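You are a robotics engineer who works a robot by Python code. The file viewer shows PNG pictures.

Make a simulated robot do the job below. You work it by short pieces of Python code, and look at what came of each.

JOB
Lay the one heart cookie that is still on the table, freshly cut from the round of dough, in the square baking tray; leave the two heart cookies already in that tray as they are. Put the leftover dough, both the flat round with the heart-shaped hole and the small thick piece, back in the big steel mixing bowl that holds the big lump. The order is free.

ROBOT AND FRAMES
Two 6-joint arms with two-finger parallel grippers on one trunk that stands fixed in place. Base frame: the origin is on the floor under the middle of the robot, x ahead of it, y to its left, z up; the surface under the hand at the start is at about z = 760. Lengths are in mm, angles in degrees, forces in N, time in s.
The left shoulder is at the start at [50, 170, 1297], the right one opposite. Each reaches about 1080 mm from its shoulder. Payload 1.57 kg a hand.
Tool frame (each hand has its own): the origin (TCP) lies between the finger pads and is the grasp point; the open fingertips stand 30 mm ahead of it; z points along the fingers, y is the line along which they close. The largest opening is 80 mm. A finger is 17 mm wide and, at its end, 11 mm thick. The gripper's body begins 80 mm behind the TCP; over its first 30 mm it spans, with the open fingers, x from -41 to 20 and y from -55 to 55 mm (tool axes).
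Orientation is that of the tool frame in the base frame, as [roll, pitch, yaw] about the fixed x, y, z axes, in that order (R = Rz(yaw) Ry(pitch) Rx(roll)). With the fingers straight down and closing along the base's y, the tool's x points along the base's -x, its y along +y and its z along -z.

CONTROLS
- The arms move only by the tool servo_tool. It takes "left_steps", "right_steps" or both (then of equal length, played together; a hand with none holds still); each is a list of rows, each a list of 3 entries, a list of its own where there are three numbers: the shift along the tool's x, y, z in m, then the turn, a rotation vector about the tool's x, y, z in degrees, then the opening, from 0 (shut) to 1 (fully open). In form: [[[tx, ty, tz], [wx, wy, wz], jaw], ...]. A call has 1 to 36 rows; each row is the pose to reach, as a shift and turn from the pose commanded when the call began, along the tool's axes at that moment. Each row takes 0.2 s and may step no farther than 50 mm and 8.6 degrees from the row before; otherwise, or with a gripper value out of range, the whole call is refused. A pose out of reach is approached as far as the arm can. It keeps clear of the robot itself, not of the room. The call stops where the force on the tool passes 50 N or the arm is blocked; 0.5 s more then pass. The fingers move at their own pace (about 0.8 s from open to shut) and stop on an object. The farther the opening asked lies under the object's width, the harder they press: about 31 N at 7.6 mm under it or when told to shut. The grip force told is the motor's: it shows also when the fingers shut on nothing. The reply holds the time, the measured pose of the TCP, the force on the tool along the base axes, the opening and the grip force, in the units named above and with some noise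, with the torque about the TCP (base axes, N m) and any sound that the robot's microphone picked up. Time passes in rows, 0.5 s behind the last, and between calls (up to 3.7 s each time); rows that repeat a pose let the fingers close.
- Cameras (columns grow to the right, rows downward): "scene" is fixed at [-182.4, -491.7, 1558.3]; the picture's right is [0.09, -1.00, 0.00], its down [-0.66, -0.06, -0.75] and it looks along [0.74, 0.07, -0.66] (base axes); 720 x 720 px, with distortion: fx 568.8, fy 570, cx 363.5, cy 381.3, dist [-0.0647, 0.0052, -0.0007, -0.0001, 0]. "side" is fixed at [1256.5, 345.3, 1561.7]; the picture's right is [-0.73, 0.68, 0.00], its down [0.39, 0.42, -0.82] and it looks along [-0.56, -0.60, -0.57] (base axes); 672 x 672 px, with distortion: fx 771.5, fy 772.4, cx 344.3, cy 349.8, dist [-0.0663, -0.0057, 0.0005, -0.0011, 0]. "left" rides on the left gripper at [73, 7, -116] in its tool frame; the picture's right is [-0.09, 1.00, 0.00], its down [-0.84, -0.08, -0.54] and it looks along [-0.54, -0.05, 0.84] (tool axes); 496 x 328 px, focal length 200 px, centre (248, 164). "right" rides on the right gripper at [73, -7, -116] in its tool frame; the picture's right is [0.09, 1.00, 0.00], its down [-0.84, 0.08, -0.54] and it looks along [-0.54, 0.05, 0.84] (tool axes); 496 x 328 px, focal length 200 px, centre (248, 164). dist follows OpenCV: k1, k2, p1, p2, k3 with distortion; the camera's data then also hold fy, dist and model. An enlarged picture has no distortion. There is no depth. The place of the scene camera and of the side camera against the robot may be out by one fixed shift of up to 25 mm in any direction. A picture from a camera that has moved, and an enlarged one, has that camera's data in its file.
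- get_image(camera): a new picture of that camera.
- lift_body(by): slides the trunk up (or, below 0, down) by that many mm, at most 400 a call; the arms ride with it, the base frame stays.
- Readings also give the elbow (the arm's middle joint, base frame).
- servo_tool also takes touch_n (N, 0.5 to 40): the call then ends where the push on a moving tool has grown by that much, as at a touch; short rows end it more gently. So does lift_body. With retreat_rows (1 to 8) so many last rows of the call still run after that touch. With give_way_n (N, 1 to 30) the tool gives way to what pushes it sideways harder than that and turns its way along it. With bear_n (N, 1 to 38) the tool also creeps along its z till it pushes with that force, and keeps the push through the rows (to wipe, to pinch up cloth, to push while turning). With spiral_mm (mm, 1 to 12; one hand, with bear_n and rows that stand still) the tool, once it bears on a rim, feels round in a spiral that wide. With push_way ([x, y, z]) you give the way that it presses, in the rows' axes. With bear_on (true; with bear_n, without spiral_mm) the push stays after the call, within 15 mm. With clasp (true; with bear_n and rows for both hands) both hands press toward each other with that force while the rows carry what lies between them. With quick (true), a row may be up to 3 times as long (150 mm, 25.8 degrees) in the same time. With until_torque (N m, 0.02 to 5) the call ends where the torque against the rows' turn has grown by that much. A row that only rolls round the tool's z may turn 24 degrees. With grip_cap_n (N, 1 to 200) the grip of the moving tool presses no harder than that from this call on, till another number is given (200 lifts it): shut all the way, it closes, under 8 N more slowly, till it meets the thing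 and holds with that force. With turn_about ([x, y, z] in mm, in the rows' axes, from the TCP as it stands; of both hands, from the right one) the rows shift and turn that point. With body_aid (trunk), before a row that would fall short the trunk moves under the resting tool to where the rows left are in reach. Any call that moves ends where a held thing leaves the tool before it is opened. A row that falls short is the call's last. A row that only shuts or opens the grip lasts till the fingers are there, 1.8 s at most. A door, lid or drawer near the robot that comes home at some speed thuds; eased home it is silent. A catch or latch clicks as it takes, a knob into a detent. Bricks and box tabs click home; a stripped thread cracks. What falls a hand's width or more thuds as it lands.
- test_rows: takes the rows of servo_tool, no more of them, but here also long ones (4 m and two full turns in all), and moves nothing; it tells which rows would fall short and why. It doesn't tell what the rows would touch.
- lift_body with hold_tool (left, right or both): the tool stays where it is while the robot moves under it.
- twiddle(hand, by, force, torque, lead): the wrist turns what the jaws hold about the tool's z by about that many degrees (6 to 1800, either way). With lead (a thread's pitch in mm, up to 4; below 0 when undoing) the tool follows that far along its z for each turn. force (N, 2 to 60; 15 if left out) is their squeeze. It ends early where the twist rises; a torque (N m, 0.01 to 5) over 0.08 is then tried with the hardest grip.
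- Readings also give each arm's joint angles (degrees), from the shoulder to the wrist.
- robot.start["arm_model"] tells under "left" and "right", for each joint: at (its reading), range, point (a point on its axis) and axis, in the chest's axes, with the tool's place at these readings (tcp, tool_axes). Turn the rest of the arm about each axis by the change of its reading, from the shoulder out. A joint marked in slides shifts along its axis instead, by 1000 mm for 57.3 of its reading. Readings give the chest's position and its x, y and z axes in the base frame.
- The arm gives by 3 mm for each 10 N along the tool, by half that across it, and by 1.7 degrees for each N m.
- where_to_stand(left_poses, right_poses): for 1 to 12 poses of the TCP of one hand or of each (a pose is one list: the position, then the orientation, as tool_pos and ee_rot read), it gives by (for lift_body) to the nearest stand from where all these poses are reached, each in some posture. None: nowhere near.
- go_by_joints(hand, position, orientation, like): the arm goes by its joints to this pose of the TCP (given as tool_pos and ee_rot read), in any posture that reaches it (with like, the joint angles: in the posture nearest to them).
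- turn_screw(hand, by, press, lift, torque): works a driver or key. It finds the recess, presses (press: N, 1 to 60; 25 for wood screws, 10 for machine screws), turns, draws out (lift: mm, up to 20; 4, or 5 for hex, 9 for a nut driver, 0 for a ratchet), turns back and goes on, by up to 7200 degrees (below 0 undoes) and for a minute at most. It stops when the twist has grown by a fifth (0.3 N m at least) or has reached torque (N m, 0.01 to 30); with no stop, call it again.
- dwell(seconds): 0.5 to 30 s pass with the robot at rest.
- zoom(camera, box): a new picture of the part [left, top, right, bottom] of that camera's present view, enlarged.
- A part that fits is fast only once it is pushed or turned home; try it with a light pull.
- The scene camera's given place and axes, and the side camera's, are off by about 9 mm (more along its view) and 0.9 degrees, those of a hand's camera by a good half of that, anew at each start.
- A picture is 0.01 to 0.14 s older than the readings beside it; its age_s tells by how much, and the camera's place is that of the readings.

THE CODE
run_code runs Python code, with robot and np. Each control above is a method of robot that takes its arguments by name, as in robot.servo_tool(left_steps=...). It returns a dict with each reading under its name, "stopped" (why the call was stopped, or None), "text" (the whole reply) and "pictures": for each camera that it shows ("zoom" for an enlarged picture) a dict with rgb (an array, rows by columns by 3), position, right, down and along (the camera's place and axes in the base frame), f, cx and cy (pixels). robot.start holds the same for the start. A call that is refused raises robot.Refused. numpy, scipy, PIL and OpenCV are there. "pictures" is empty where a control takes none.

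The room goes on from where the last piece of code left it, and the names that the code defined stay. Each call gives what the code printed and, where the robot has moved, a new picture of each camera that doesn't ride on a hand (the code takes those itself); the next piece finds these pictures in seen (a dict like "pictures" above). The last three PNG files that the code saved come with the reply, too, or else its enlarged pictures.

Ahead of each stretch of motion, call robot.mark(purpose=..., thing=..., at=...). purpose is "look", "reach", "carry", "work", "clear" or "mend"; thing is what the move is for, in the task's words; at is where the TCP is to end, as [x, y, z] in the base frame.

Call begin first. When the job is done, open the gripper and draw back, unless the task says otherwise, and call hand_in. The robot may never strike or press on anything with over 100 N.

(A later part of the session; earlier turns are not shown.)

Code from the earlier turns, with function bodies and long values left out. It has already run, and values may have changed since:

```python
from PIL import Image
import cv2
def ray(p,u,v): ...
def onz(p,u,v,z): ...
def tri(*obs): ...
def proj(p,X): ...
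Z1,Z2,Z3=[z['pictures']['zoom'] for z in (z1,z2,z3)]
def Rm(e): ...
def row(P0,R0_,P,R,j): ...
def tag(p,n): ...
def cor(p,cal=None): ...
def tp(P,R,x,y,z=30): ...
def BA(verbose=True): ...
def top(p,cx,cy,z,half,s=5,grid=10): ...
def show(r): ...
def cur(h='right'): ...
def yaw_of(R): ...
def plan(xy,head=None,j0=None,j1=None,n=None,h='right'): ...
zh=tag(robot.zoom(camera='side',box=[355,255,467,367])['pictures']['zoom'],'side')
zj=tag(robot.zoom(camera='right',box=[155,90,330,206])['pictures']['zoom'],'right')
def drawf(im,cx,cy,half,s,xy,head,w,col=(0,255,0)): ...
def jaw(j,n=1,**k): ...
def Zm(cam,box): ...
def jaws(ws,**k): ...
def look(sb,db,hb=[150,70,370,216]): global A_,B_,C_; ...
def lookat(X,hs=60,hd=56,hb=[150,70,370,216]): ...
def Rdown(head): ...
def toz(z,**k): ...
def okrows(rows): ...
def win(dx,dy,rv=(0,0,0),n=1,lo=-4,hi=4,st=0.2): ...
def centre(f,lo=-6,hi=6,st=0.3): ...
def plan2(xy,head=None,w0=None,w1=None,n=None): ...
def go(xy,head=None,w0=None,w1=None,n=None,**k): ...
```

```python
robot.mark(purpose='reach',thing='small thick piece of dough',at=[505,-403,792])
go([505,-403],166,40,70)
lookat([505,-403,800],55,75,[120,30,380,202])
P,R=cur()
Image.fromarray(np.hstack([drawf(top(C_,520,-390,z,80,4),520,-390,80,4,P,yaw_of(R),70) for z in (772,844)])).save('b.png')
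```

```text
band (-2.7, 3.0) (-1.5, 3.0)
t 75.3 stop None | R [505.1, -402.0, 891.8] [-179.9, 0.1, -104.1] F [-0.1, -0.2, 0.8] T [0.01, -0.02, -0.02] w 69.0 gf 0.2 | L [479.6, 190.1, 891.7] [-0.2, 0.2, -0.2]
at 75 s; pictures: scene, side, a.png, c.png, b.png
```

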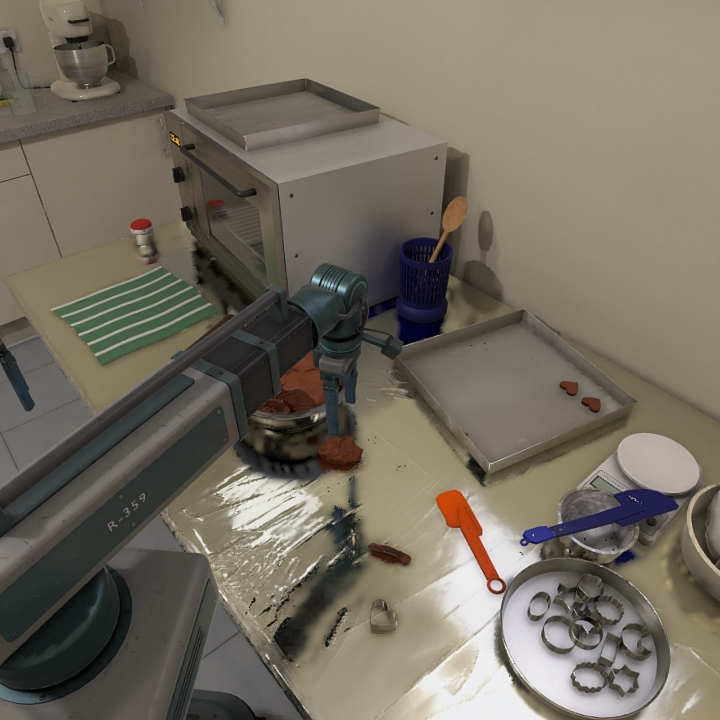

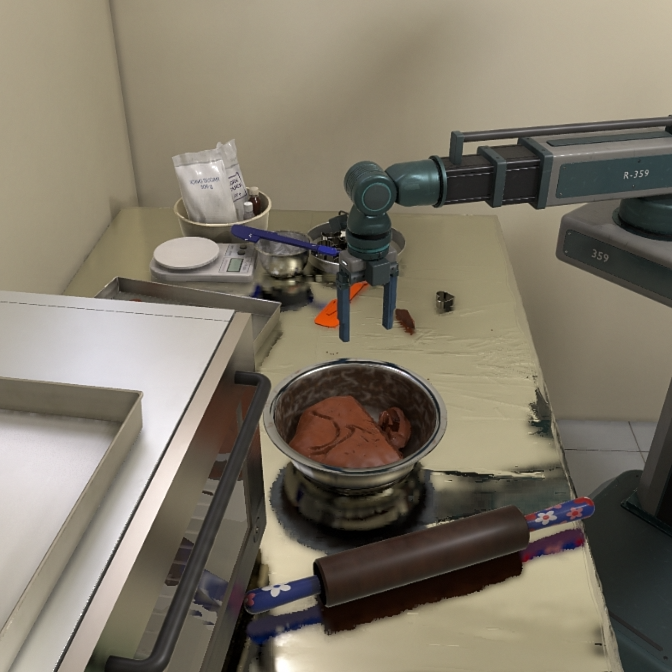

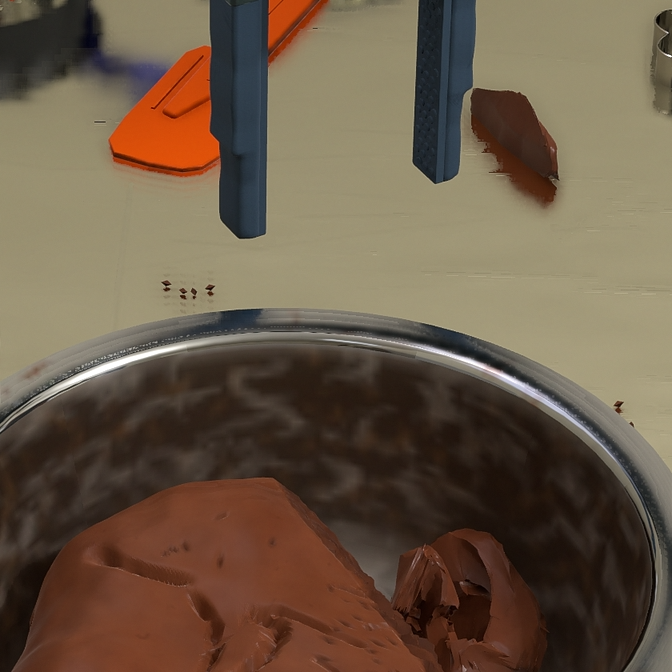

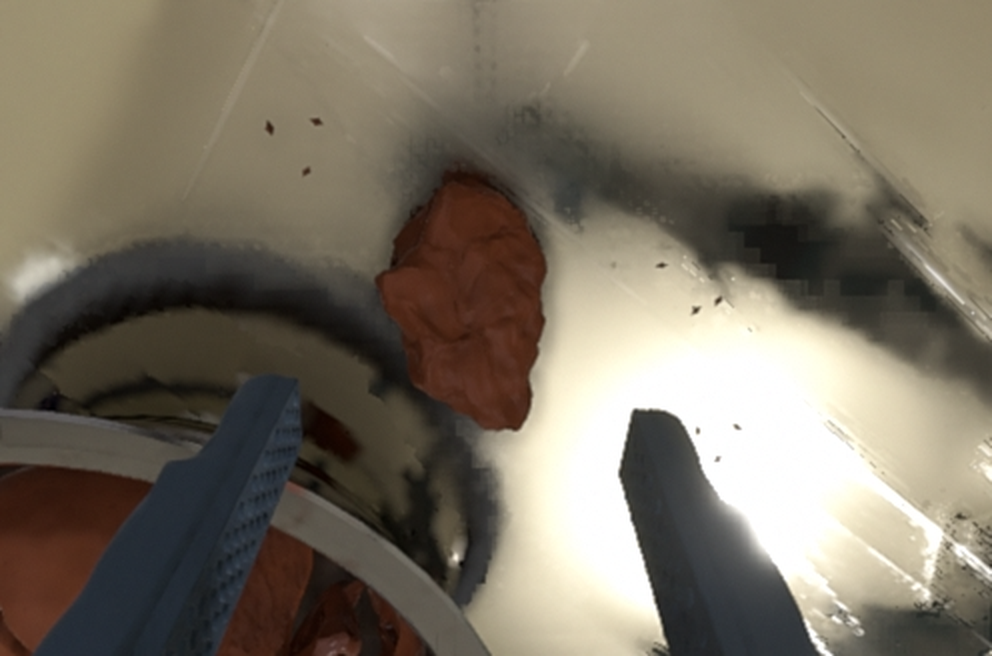

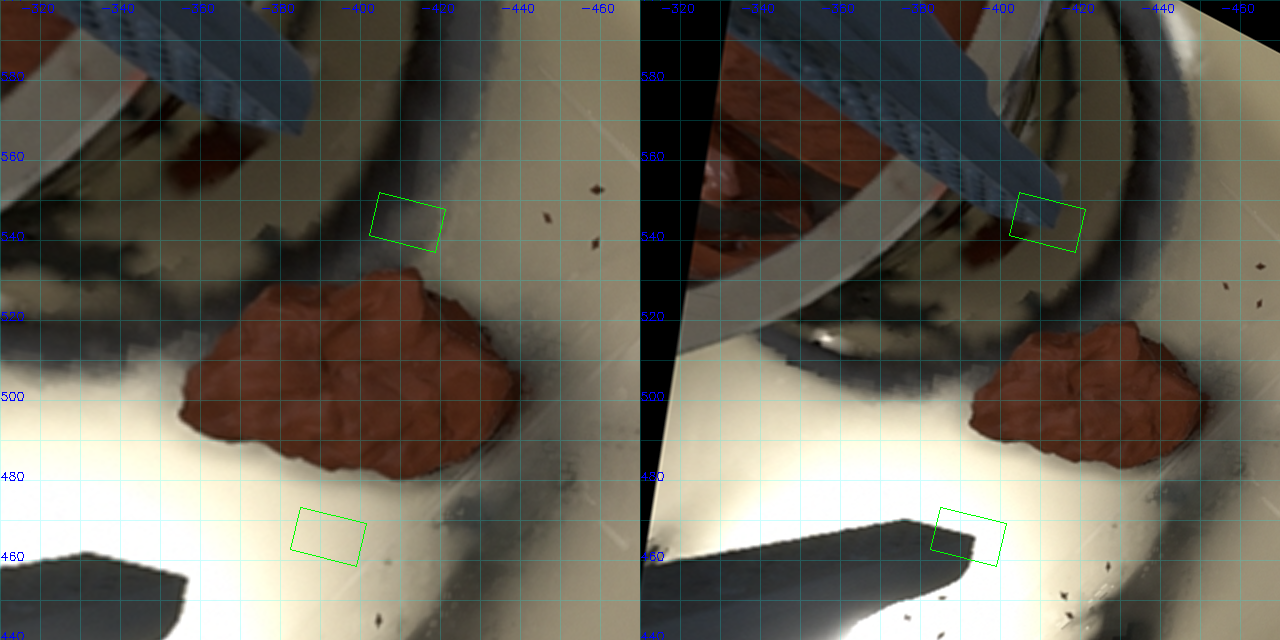

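```python
r=toz(792.5)
assert r['stopped'] is None
jaws([45,24],grip_cap_n=3)
lookat([505,-403,790],55,75,[120,50,380,222])
```

```text
t 77.0 stop None | R [505.8, -403.1, 793.1] [-179.9, 0.0, -104.2] F [-0.3, 0.7, 0.2] T [0.02, -0.01, -0.01] w 69.0 gf 0.2 | L [479.6, 190.1, 794.2] [0.0, -0.1, 0.4]
t 80.7 stop None | R [505.1, -403.4, 794.2] [179.9, -0.1, -104.2] F [-1.5, 1.1, 0.1] T [0.01, 0.04, 0.01] w 30.7 gf 2.2 | L [479.6, 190.0, 794.1] [-0.6, 0.6, 0.0]
at 81 s; pictures: scene, side, a.png, b.png, c.png
```

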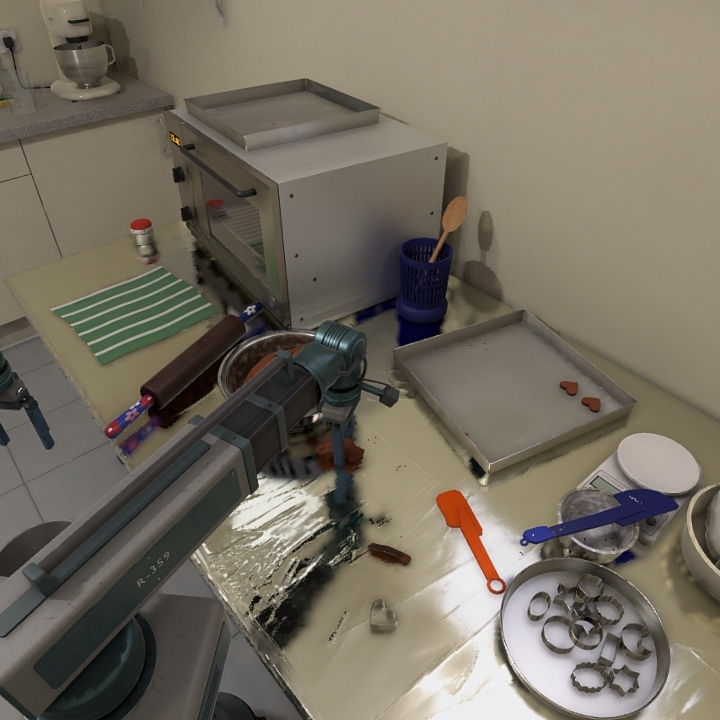

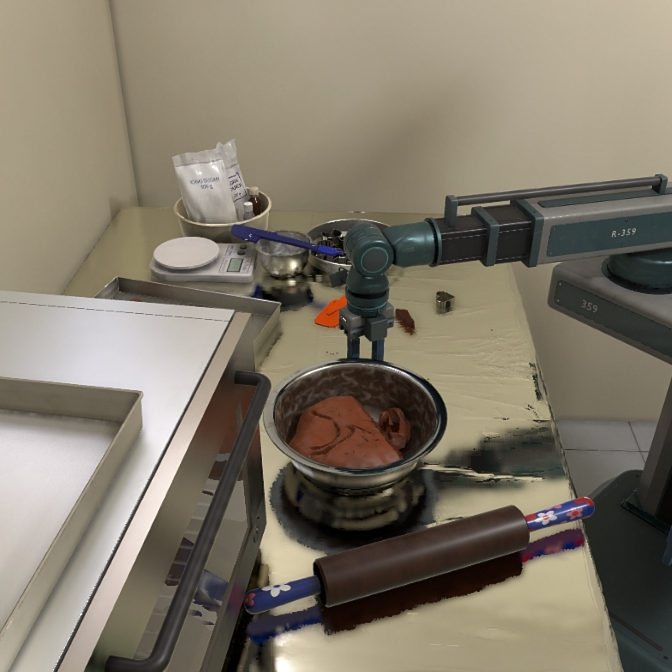

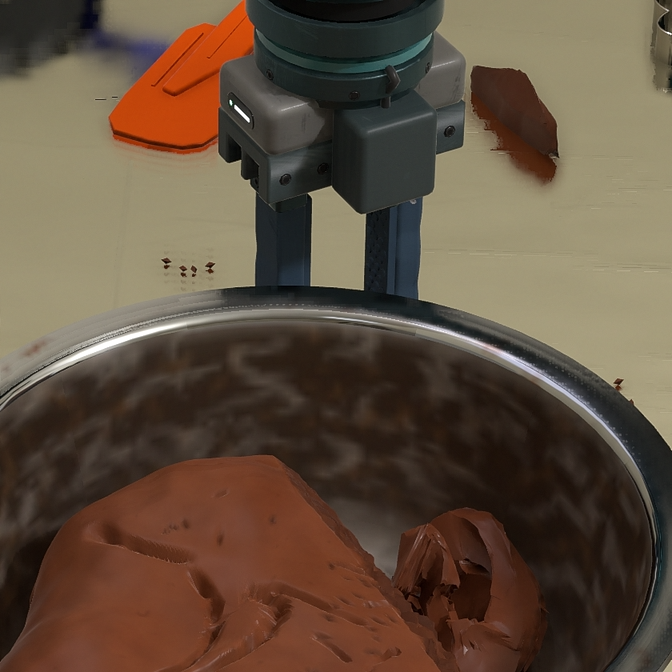

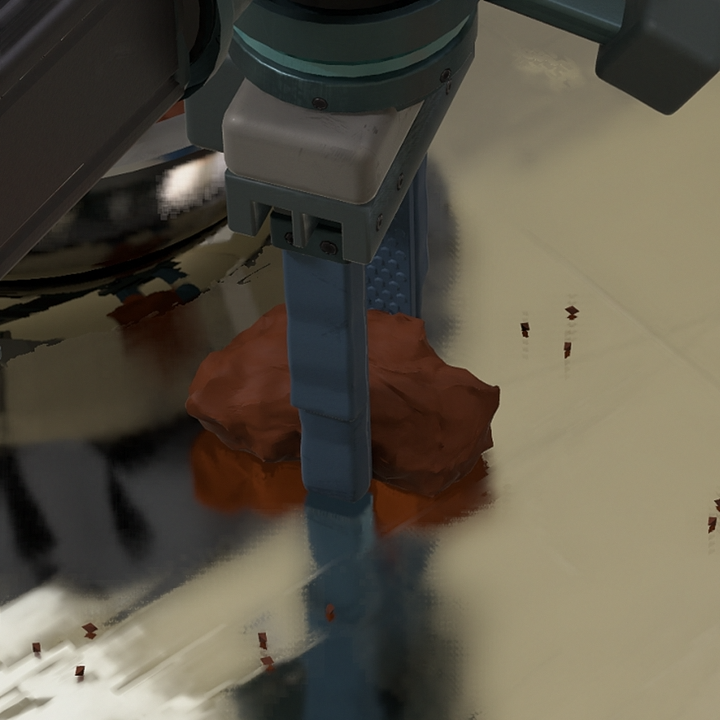

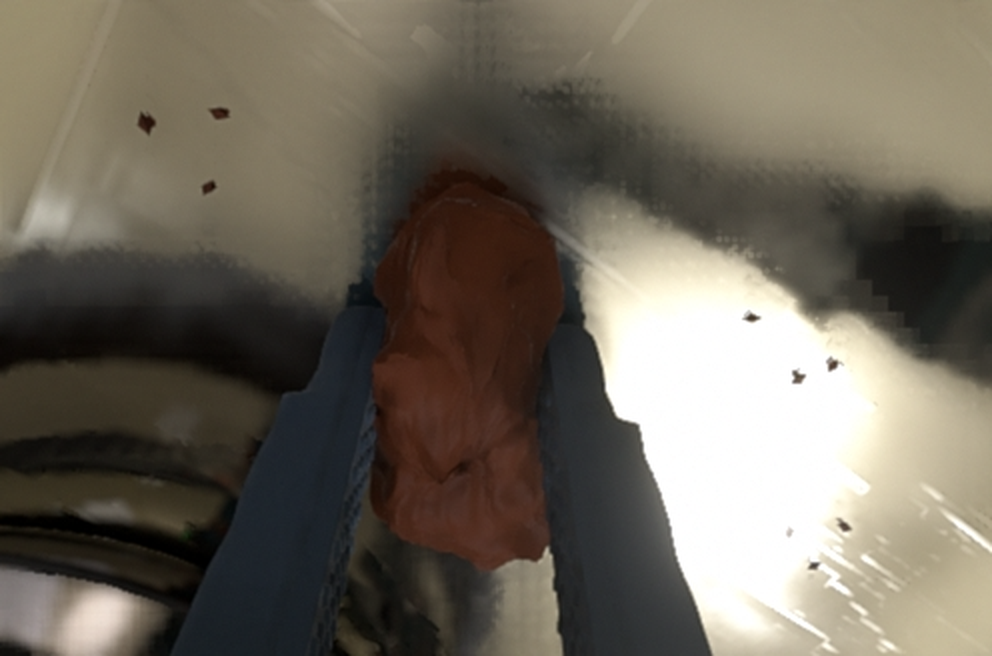

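```python
robot.mark(purpose='carry',thing='small thick piece of dough, to the steel mixing bowl',at=[574,-279,842])
r=toz(902)
if r['stopped'] is None and r['right_grip_force']>0.8:
    go([574,-279],None,24,24,6)
P,R=cur()
lookat(P-[0,0,60],55,75,[120,30,380,202])
```

```text
t 83.2 stop the held thing left the tool; the commanded pose is now the measured one | R [504.9, -402.1, 900.9] [-180.0, 0.0, -104.1] F [-1.1, -0.1, 0.1] T [0.0, 0.0, 0.01] w 23.3 gf 0.1 | L [479.8, 190.6, 901.0] [-0.8, -0.2, -0.6]
at 83 s; pictures: scene, side, a.png, b.png, c.png
```

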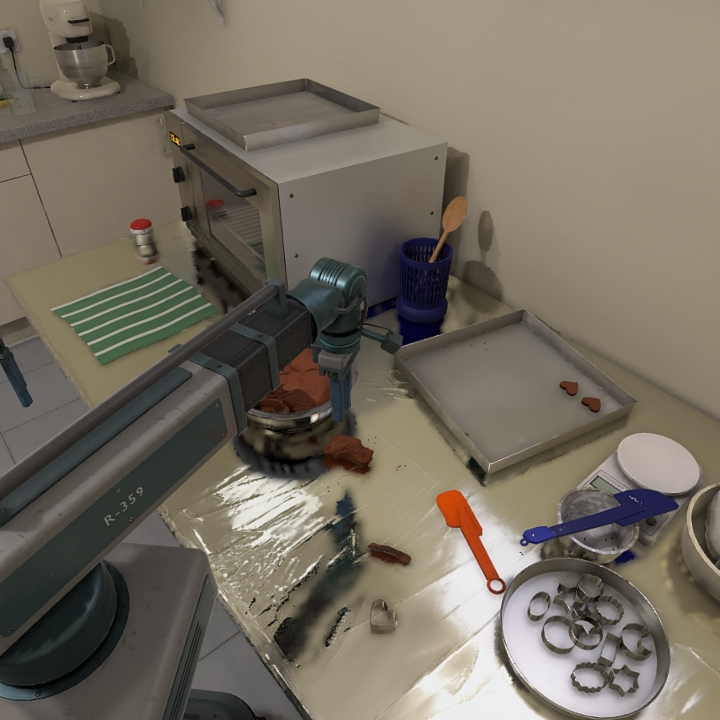

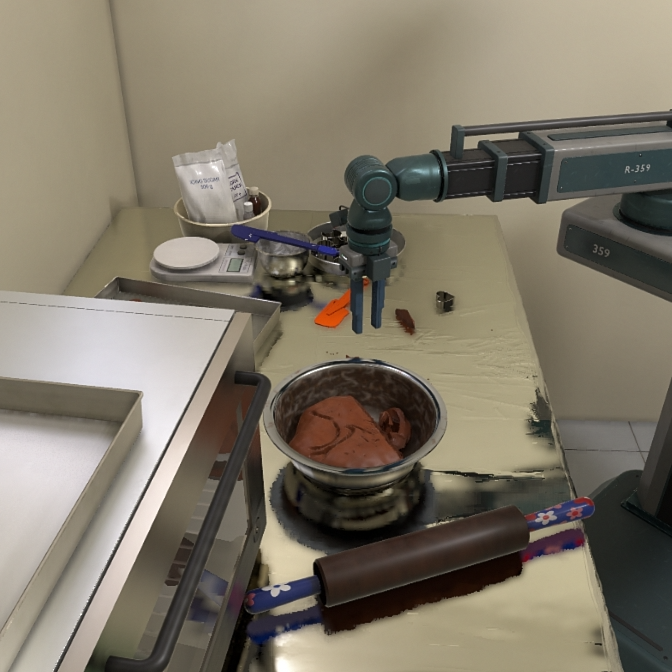

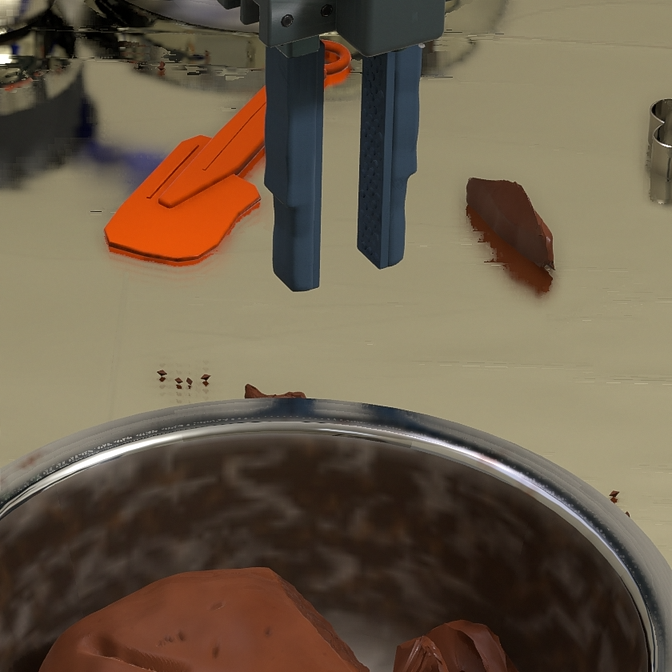

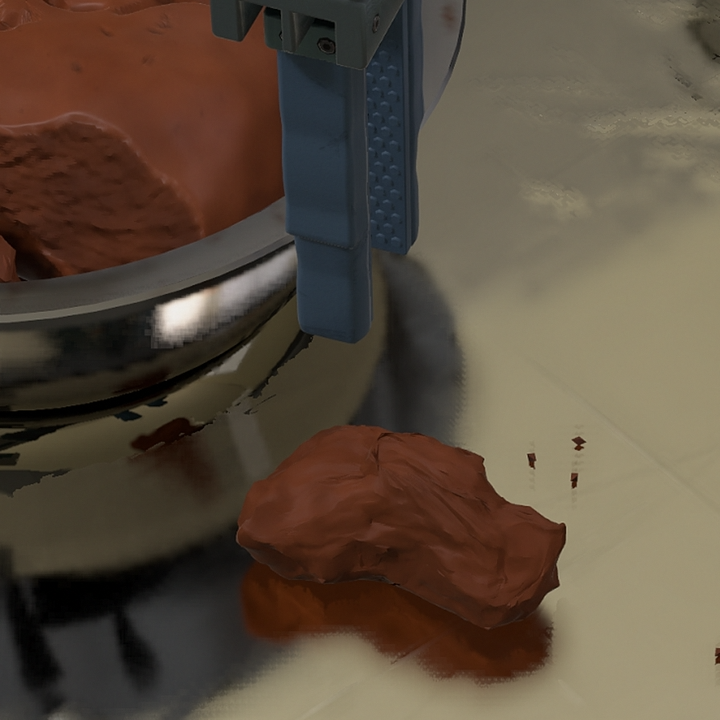

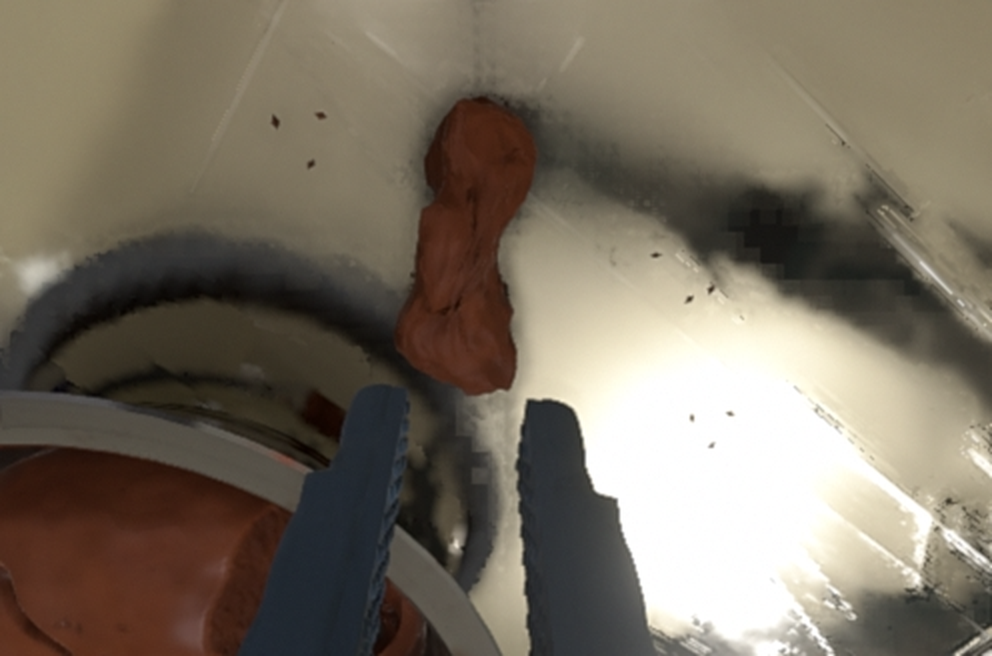

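```python
Image.fromarray(np.hstack([top(C_,515,-410,775,80,3.5),top(B_,515,-410,775,80,3.5),top(C_,515,-410,844,80,3.5)])).save('b.png')
print(tri((cor(C_),456/2,305/2),(cor(B_),378,443)))
print(tri((cor(C_),420/2,208/2),(cor(B_),484,458)))
```

```text
(array([ 509.5, -407.3,  804.1]), [2.0, 2.0])
(array([ 514.9, -434.2,  795.8]), [0.6, 0.6])
at 83 s; pictures: b.png
```

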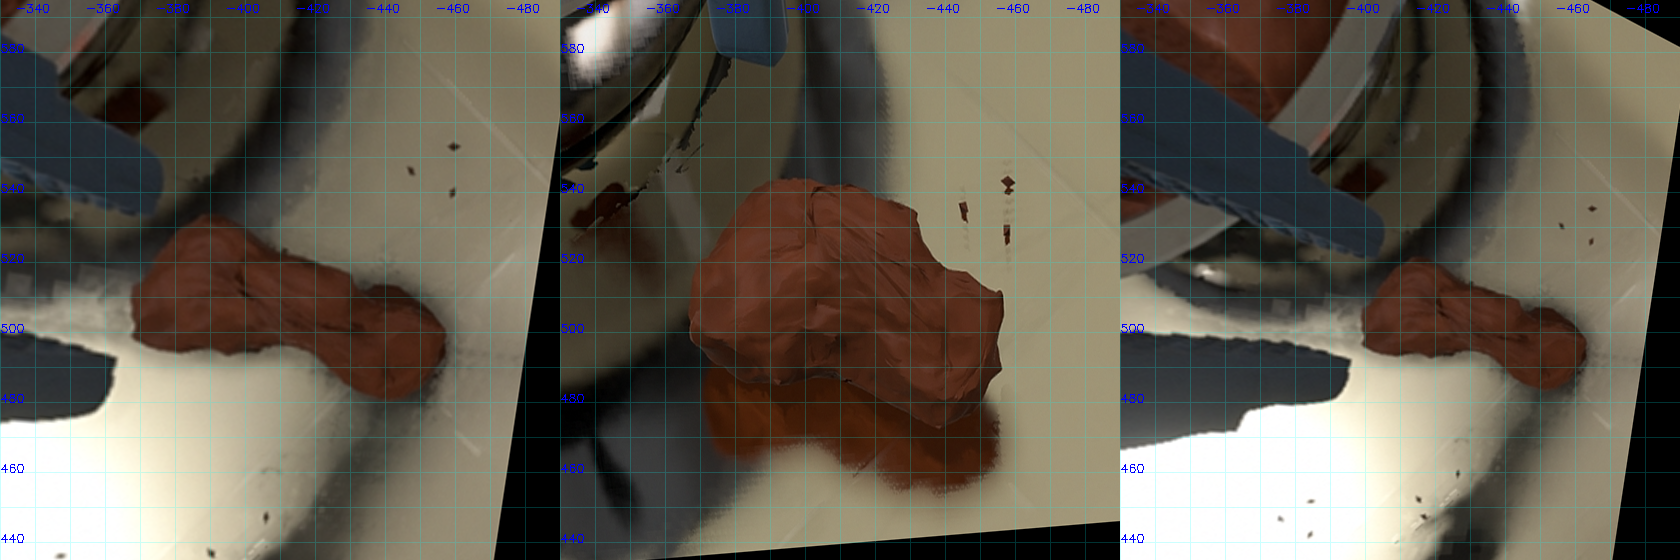

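```python
robot.mark(purpose='mend',thing='small thick piece of dough, slipped back on the table',at=[508,-410,792])
go([508,-410],166,24,44,3,grip_cap_n=12)
r=toz(792);assert r['stopped'] is None
r=jaws([24,5],grip_cap_n=2.6)
pics=[robot.get_image(camera='right')['pictures']['right']['rgb']]
if r['right_grip_force']>1.5:
    robot.mark(purpose='carry',thing='small thick piece of dough, to the steel mixing bowl',at=[574,-279,842])
    r=toz(904)
    pics.append(robot.get_image(camera='right')['pictures']['right']['rgb'])
    if r['right_grip_force']>1.2 and r['right_tool_pos'][2]<898: r=toz(904)
    if r['right_grip_force']>1.2 and r['right_tool_pos'][2]>898:
        r=go([574,-279],None,5,5,6)
        pics.append(robot.get_image(camera='right')['pictures']['right']['rgb'])
        r=toz(845)
        pics.append(robot.get_image(camera='right')['pictures']['right']['rgb'])
P,R=cur()
lookat(P-[0,0,40],55,75,[120,30,380,202])
Image.fromarray(np.hstack(pics)).save('c.png')
```

```text
band (-2.7, 3.0) (-2.1, 2.7)
t 84.3 stop None | R [509.1, -410.7, 902.0] [179.9, 0.0, -104.1] F [0.2, 0.5, 0.3] T [0.04, 0.0, 0.02] w 44.5 gf 0.1 | L [479.8, 190.6, 901.0] [0.0, -0.4, 0.4]
t 86.1 stop None | R [508.7, -410.0, 790.5] [179.9, -0.1, -104.1] F [-0.1, -0.4, 0.9] T [0.0, 0.02, 0.03] w 44.5 gf 0.1 | L [479.2, 190.9, 791.2] [-0.8, 0.2, 1.7]
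t 88.1 stop None | R [508.5, -410.2, 790.6] [179.8, 0.2, -104.2] F [-0.1, -0.7, 0.6] T [-0.04, 0.01, 0.01] w 21.0 gf 2.6 | L [479.2, 190.9, 791.2] [0.8, 0.4, 0.1]
t 89.9 stop None | R [509.0, -410.0, 905.0] [-179.8, 0.0, -104.2] F [-0.2, 0.1, -1.2] T [0.01, -0.03, 0.01] w 16.9 gf 2.8 | L [479.6, 190.0, 904.0] [-0.1, -0.1, 0.3]
band (-2.7, 3.0) (-3.0, 1.8)
t 91.5 stop None | R [572.5, -278.9, 904.3] [-179.8, -0.2, -104.1] F [0.5, 0.5, -0.5] T [0.0, 0.02, 0.04] w 16.7 gf 2.4 | L [479.5, 190.4, 904.4] [0.3, 0.3, 0.0]
t 92.7 stop None | R [571.9, -278.6, 845.4] [-179.8, 0.1, -104.2] F [0.1, -0.2, -1.0] T [0.0, -0.01, -0.01] w 16.6 gf 2.0 | L [480.0, 190.9, 844.6] [-0.5, -0.5, -0.2]
at 93 s; pictures: scene, side, a.png, b.png, c.png
```

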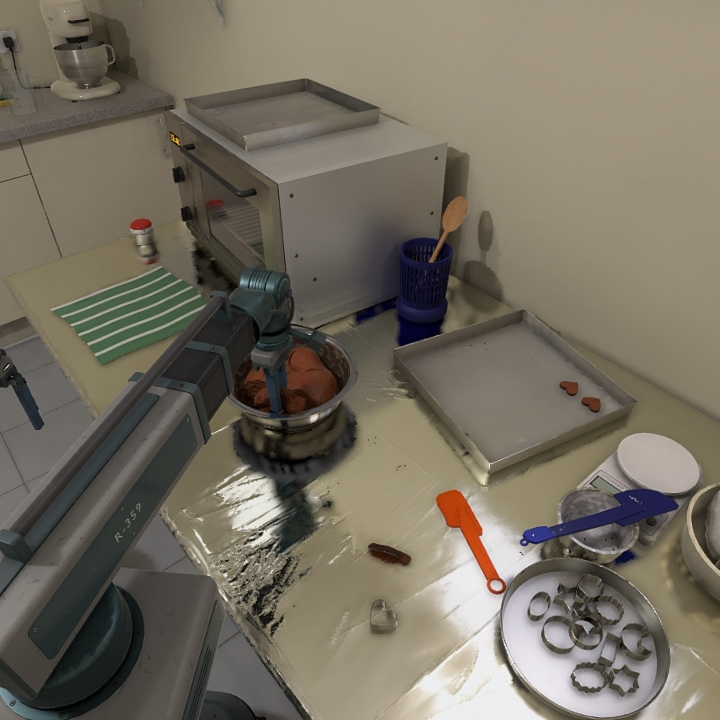

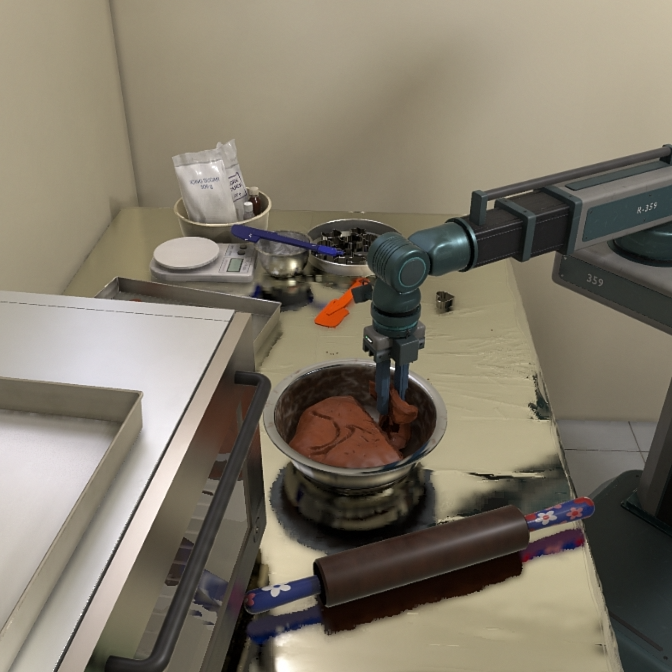

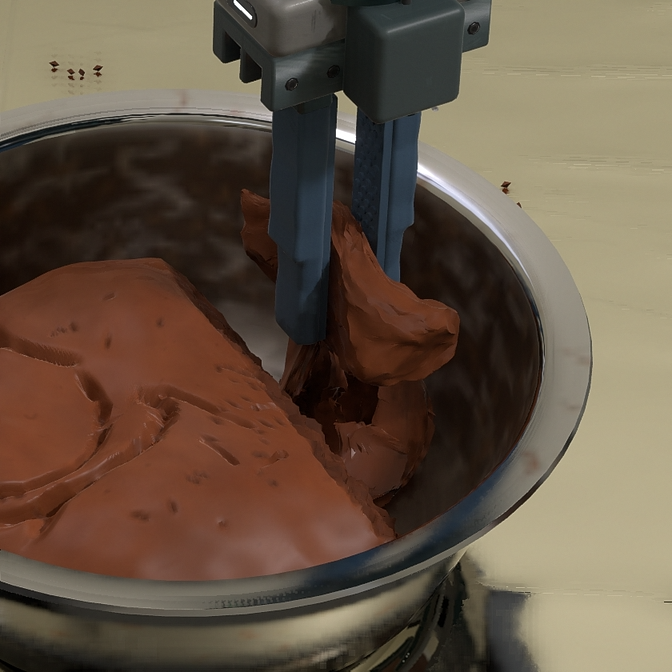

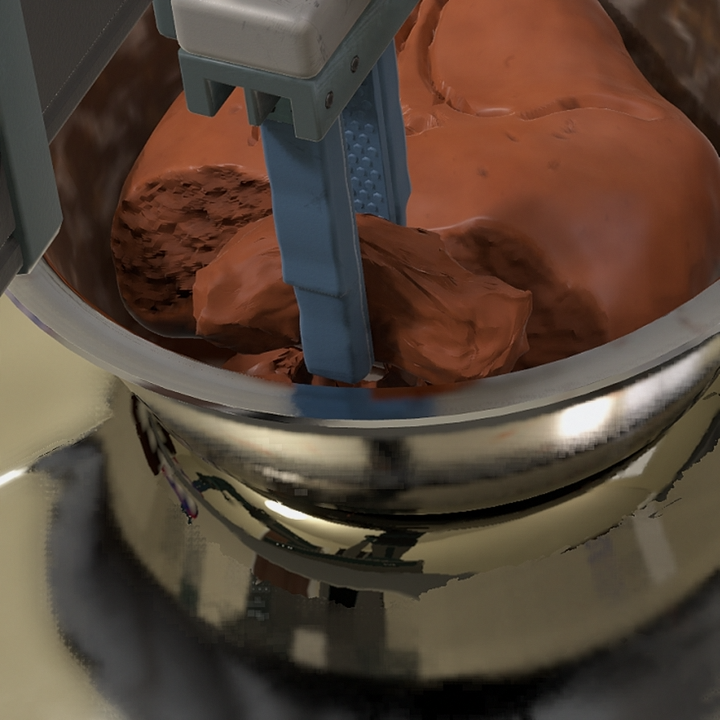

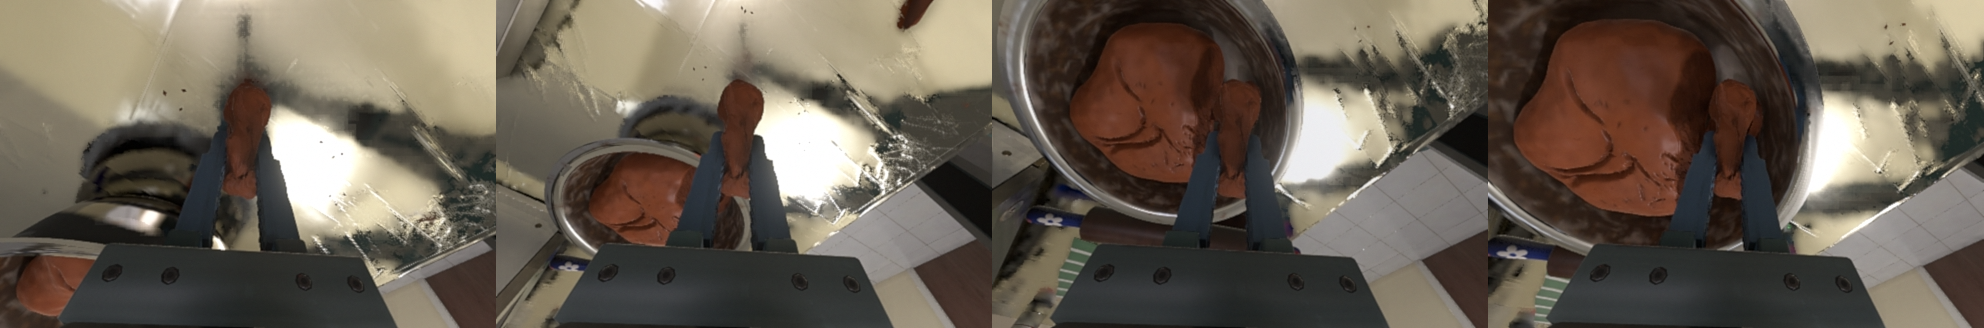

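```python
robot.mark(purpose='carry',thing='small thick piece of dough, to the steel mixing bowl',at=[572,-279,827])
r=toz(827,touch_n=5)
robot.mark(purpose='clear',thing='small thick piece of dough in the bowl',at=[572,-279,892])
jaws([38],grip_cap_n=12)
toz(892)
lookat([580,-285,820],60,85,[80,0,416,222])
```

```text
t 94.6 stop None | R [571.0, -279.8, 827.5] [-179.8, 0.1, -104.2] F [-0.5, -0.6, -0.2] T [0.02, 0.03, 0.01] w 16.6 gf 2.4 | L [478.9, 191.7, 827.8] [0.7, 0.6, 0.5]
t 95.3 stop None | R [571.0, -279.8, 827.7] [-179.9, 0.0, -104.2] F [-2.5, 0.4, 1.6] T [0.0, 0.05, 0.01] w 37.5 gf 0.1 | L [478.8, 191.7, 827.9] [-0.2, 0.1, 0.1]
t 96.6 stop None | R [572.5, -280.1, 890.6] [-179.9, 0.0, -104.2] F [-1.2, 0.0, -0.2] T [-0.02, 0.02, -0.03] w 37.6 gf 0.1 | L [480.4, 191.1, 890.4] [0.5, -1.3, 0.6]
at 97 s; pictures: scene, side, a.png, b.png, c.png
```

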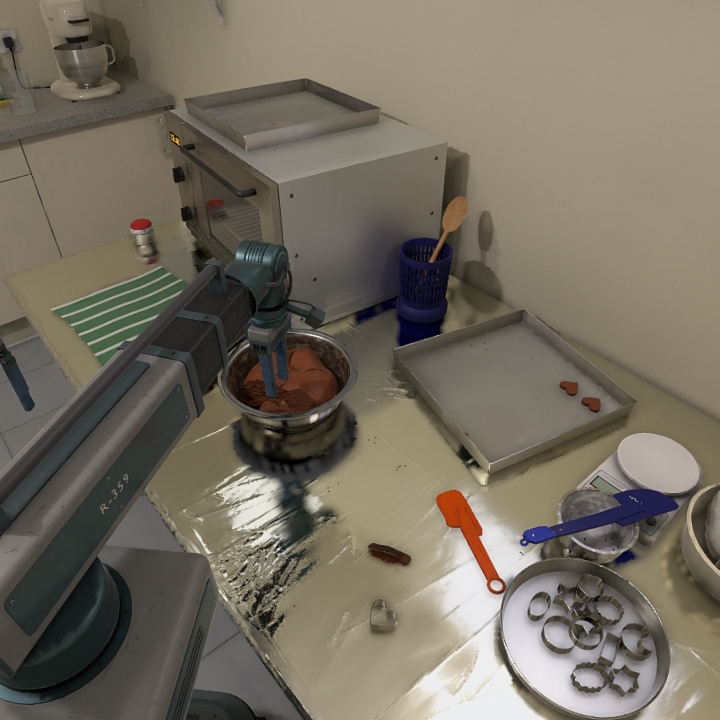

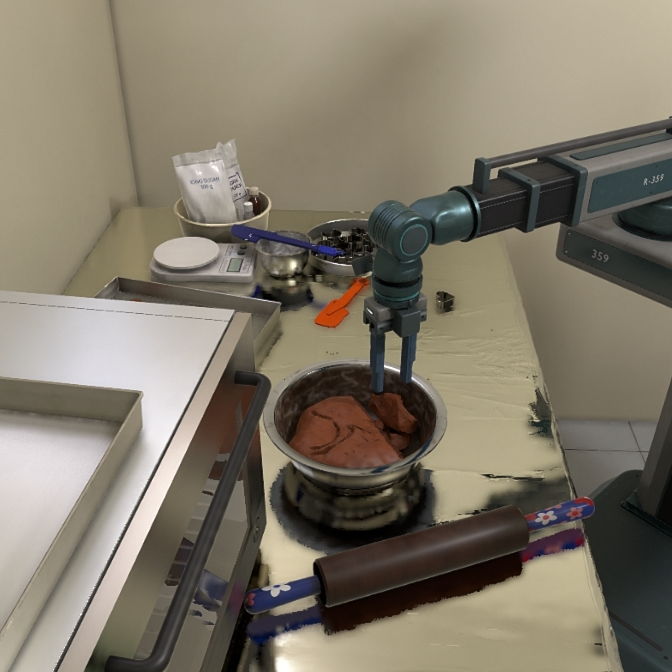

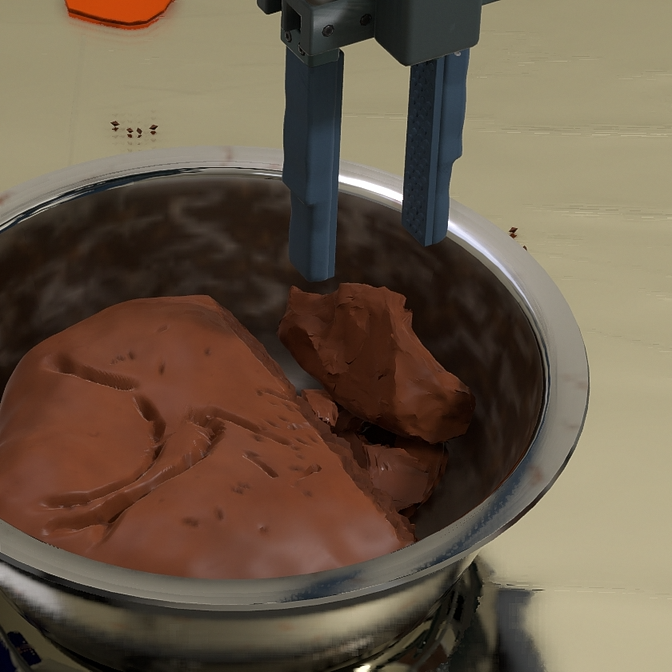

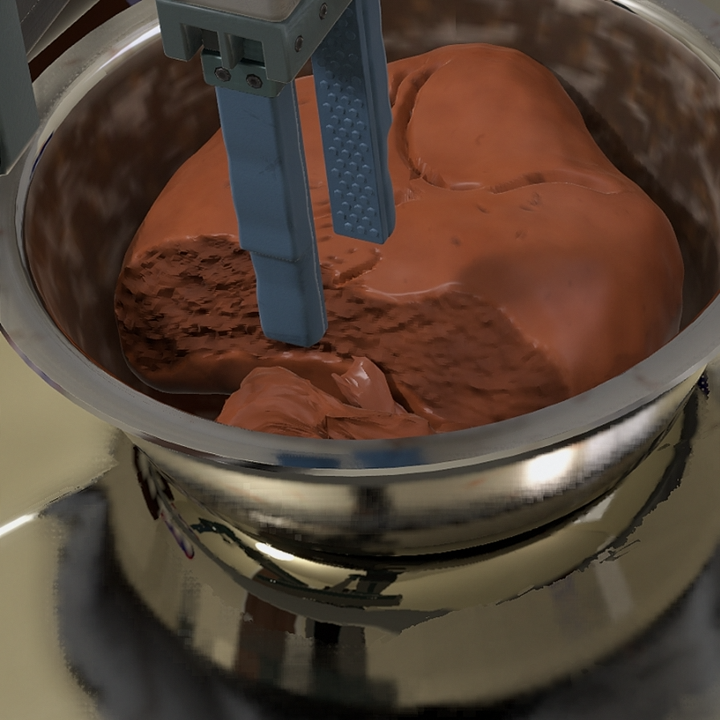

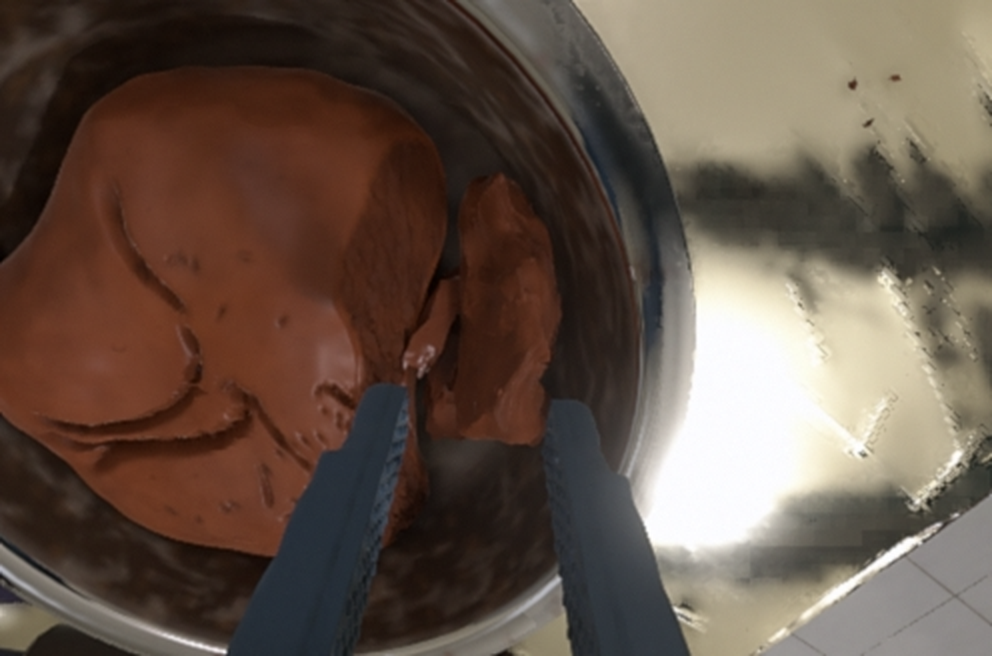

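```python
B_=Zm('scene',[360,524,420,584]);A_=Zm('side',[380,297,430,347]);T_=Zm('scene',[550,367,610,427])
Image.fromarray(A_['rgb']).save('a.png');Image.fromarray(B_['rgb']).save('b.png');Image.fromarray(T_['rgb']).save('c.png')
```

```text
at 97 s; pictures: a.png, b.png, c.png
```

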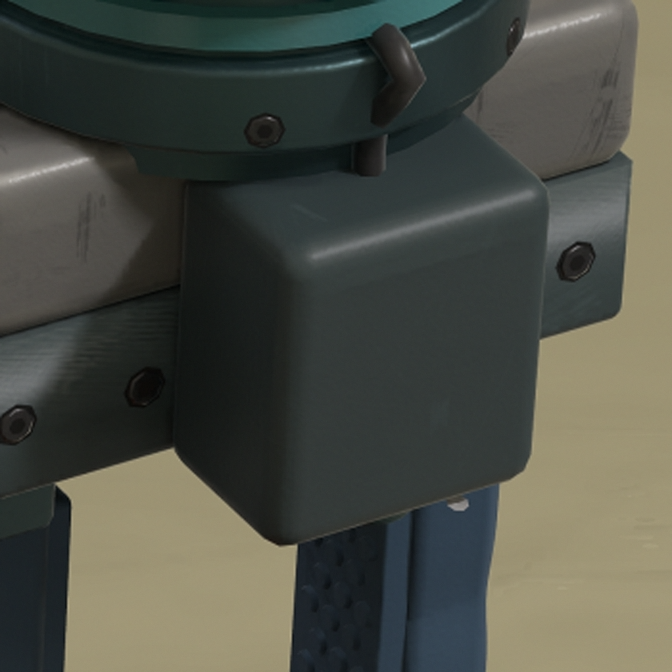

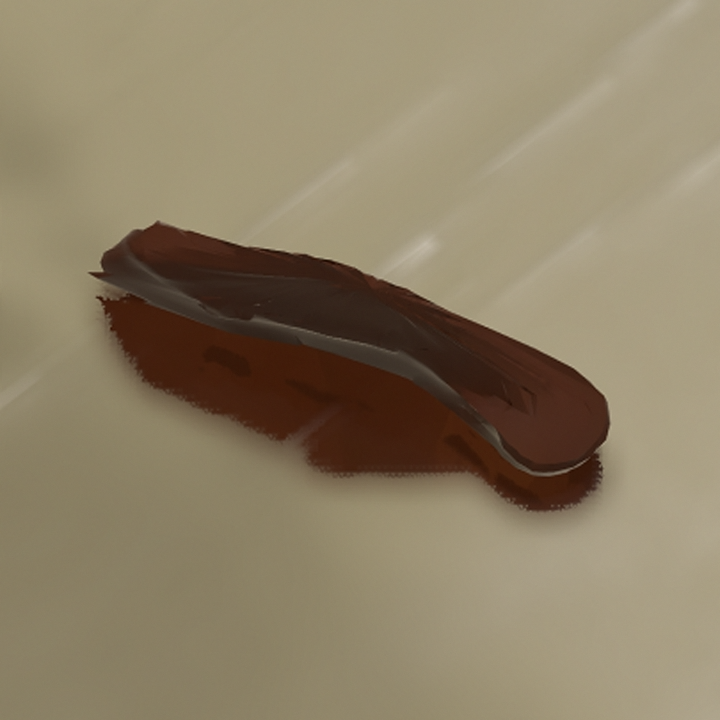

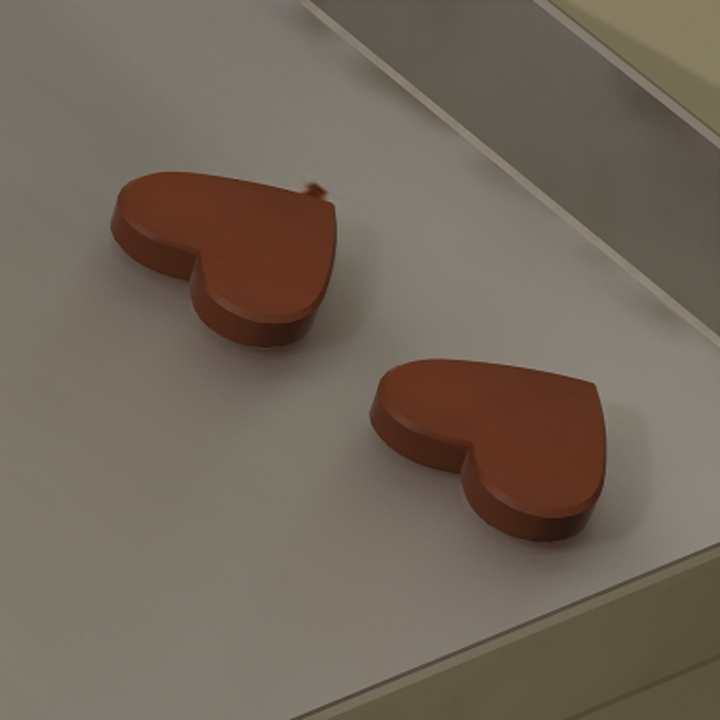

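```python
import importlib.util,os
print({m:bool(importlib.util.find_spec(m)) for m in ('numba','matplotlib')},os.cpu_count())
# outline of the intact cookie, in the frame of the first grip (u along the closing line, v across)
im=top(zj,314,-495,767,25,10,100).astype(int)
mask=((im[...,0]>im[...,1]*1.35)&(im[...,0]>50)).astype(np.uint8)
im2=top(zh,314,-495,767,25,10,100).astype(int);im3=top(Z1,314,-495,767,25,10,100).astype(int)
for q in (im2,im3): mask&=((q[...,0]>q[...,1]*1.3)).astype(np.uint8)
n_,lab=cv2.connectedComponents(mask);mask=(lab==lab[250,250]).astype(np.uint8)
mask=cv2.morphologyEx(mask,cv2.MORPH_CLOSE,np.ones((9,9),np.uint8))
print('area',mask.sum()/100)
HM=mask
Image.fromarray(np.hstack([im.astype('u1'),np.dstack([mask*255]*3),top(B_,312,-495,765,41.67,6)[:500,:500]])).save('a.png')
```

```text
{'numba': False, 'matplotlib': False} 2
area 469.53
at 97 s; pictures: a.png
```

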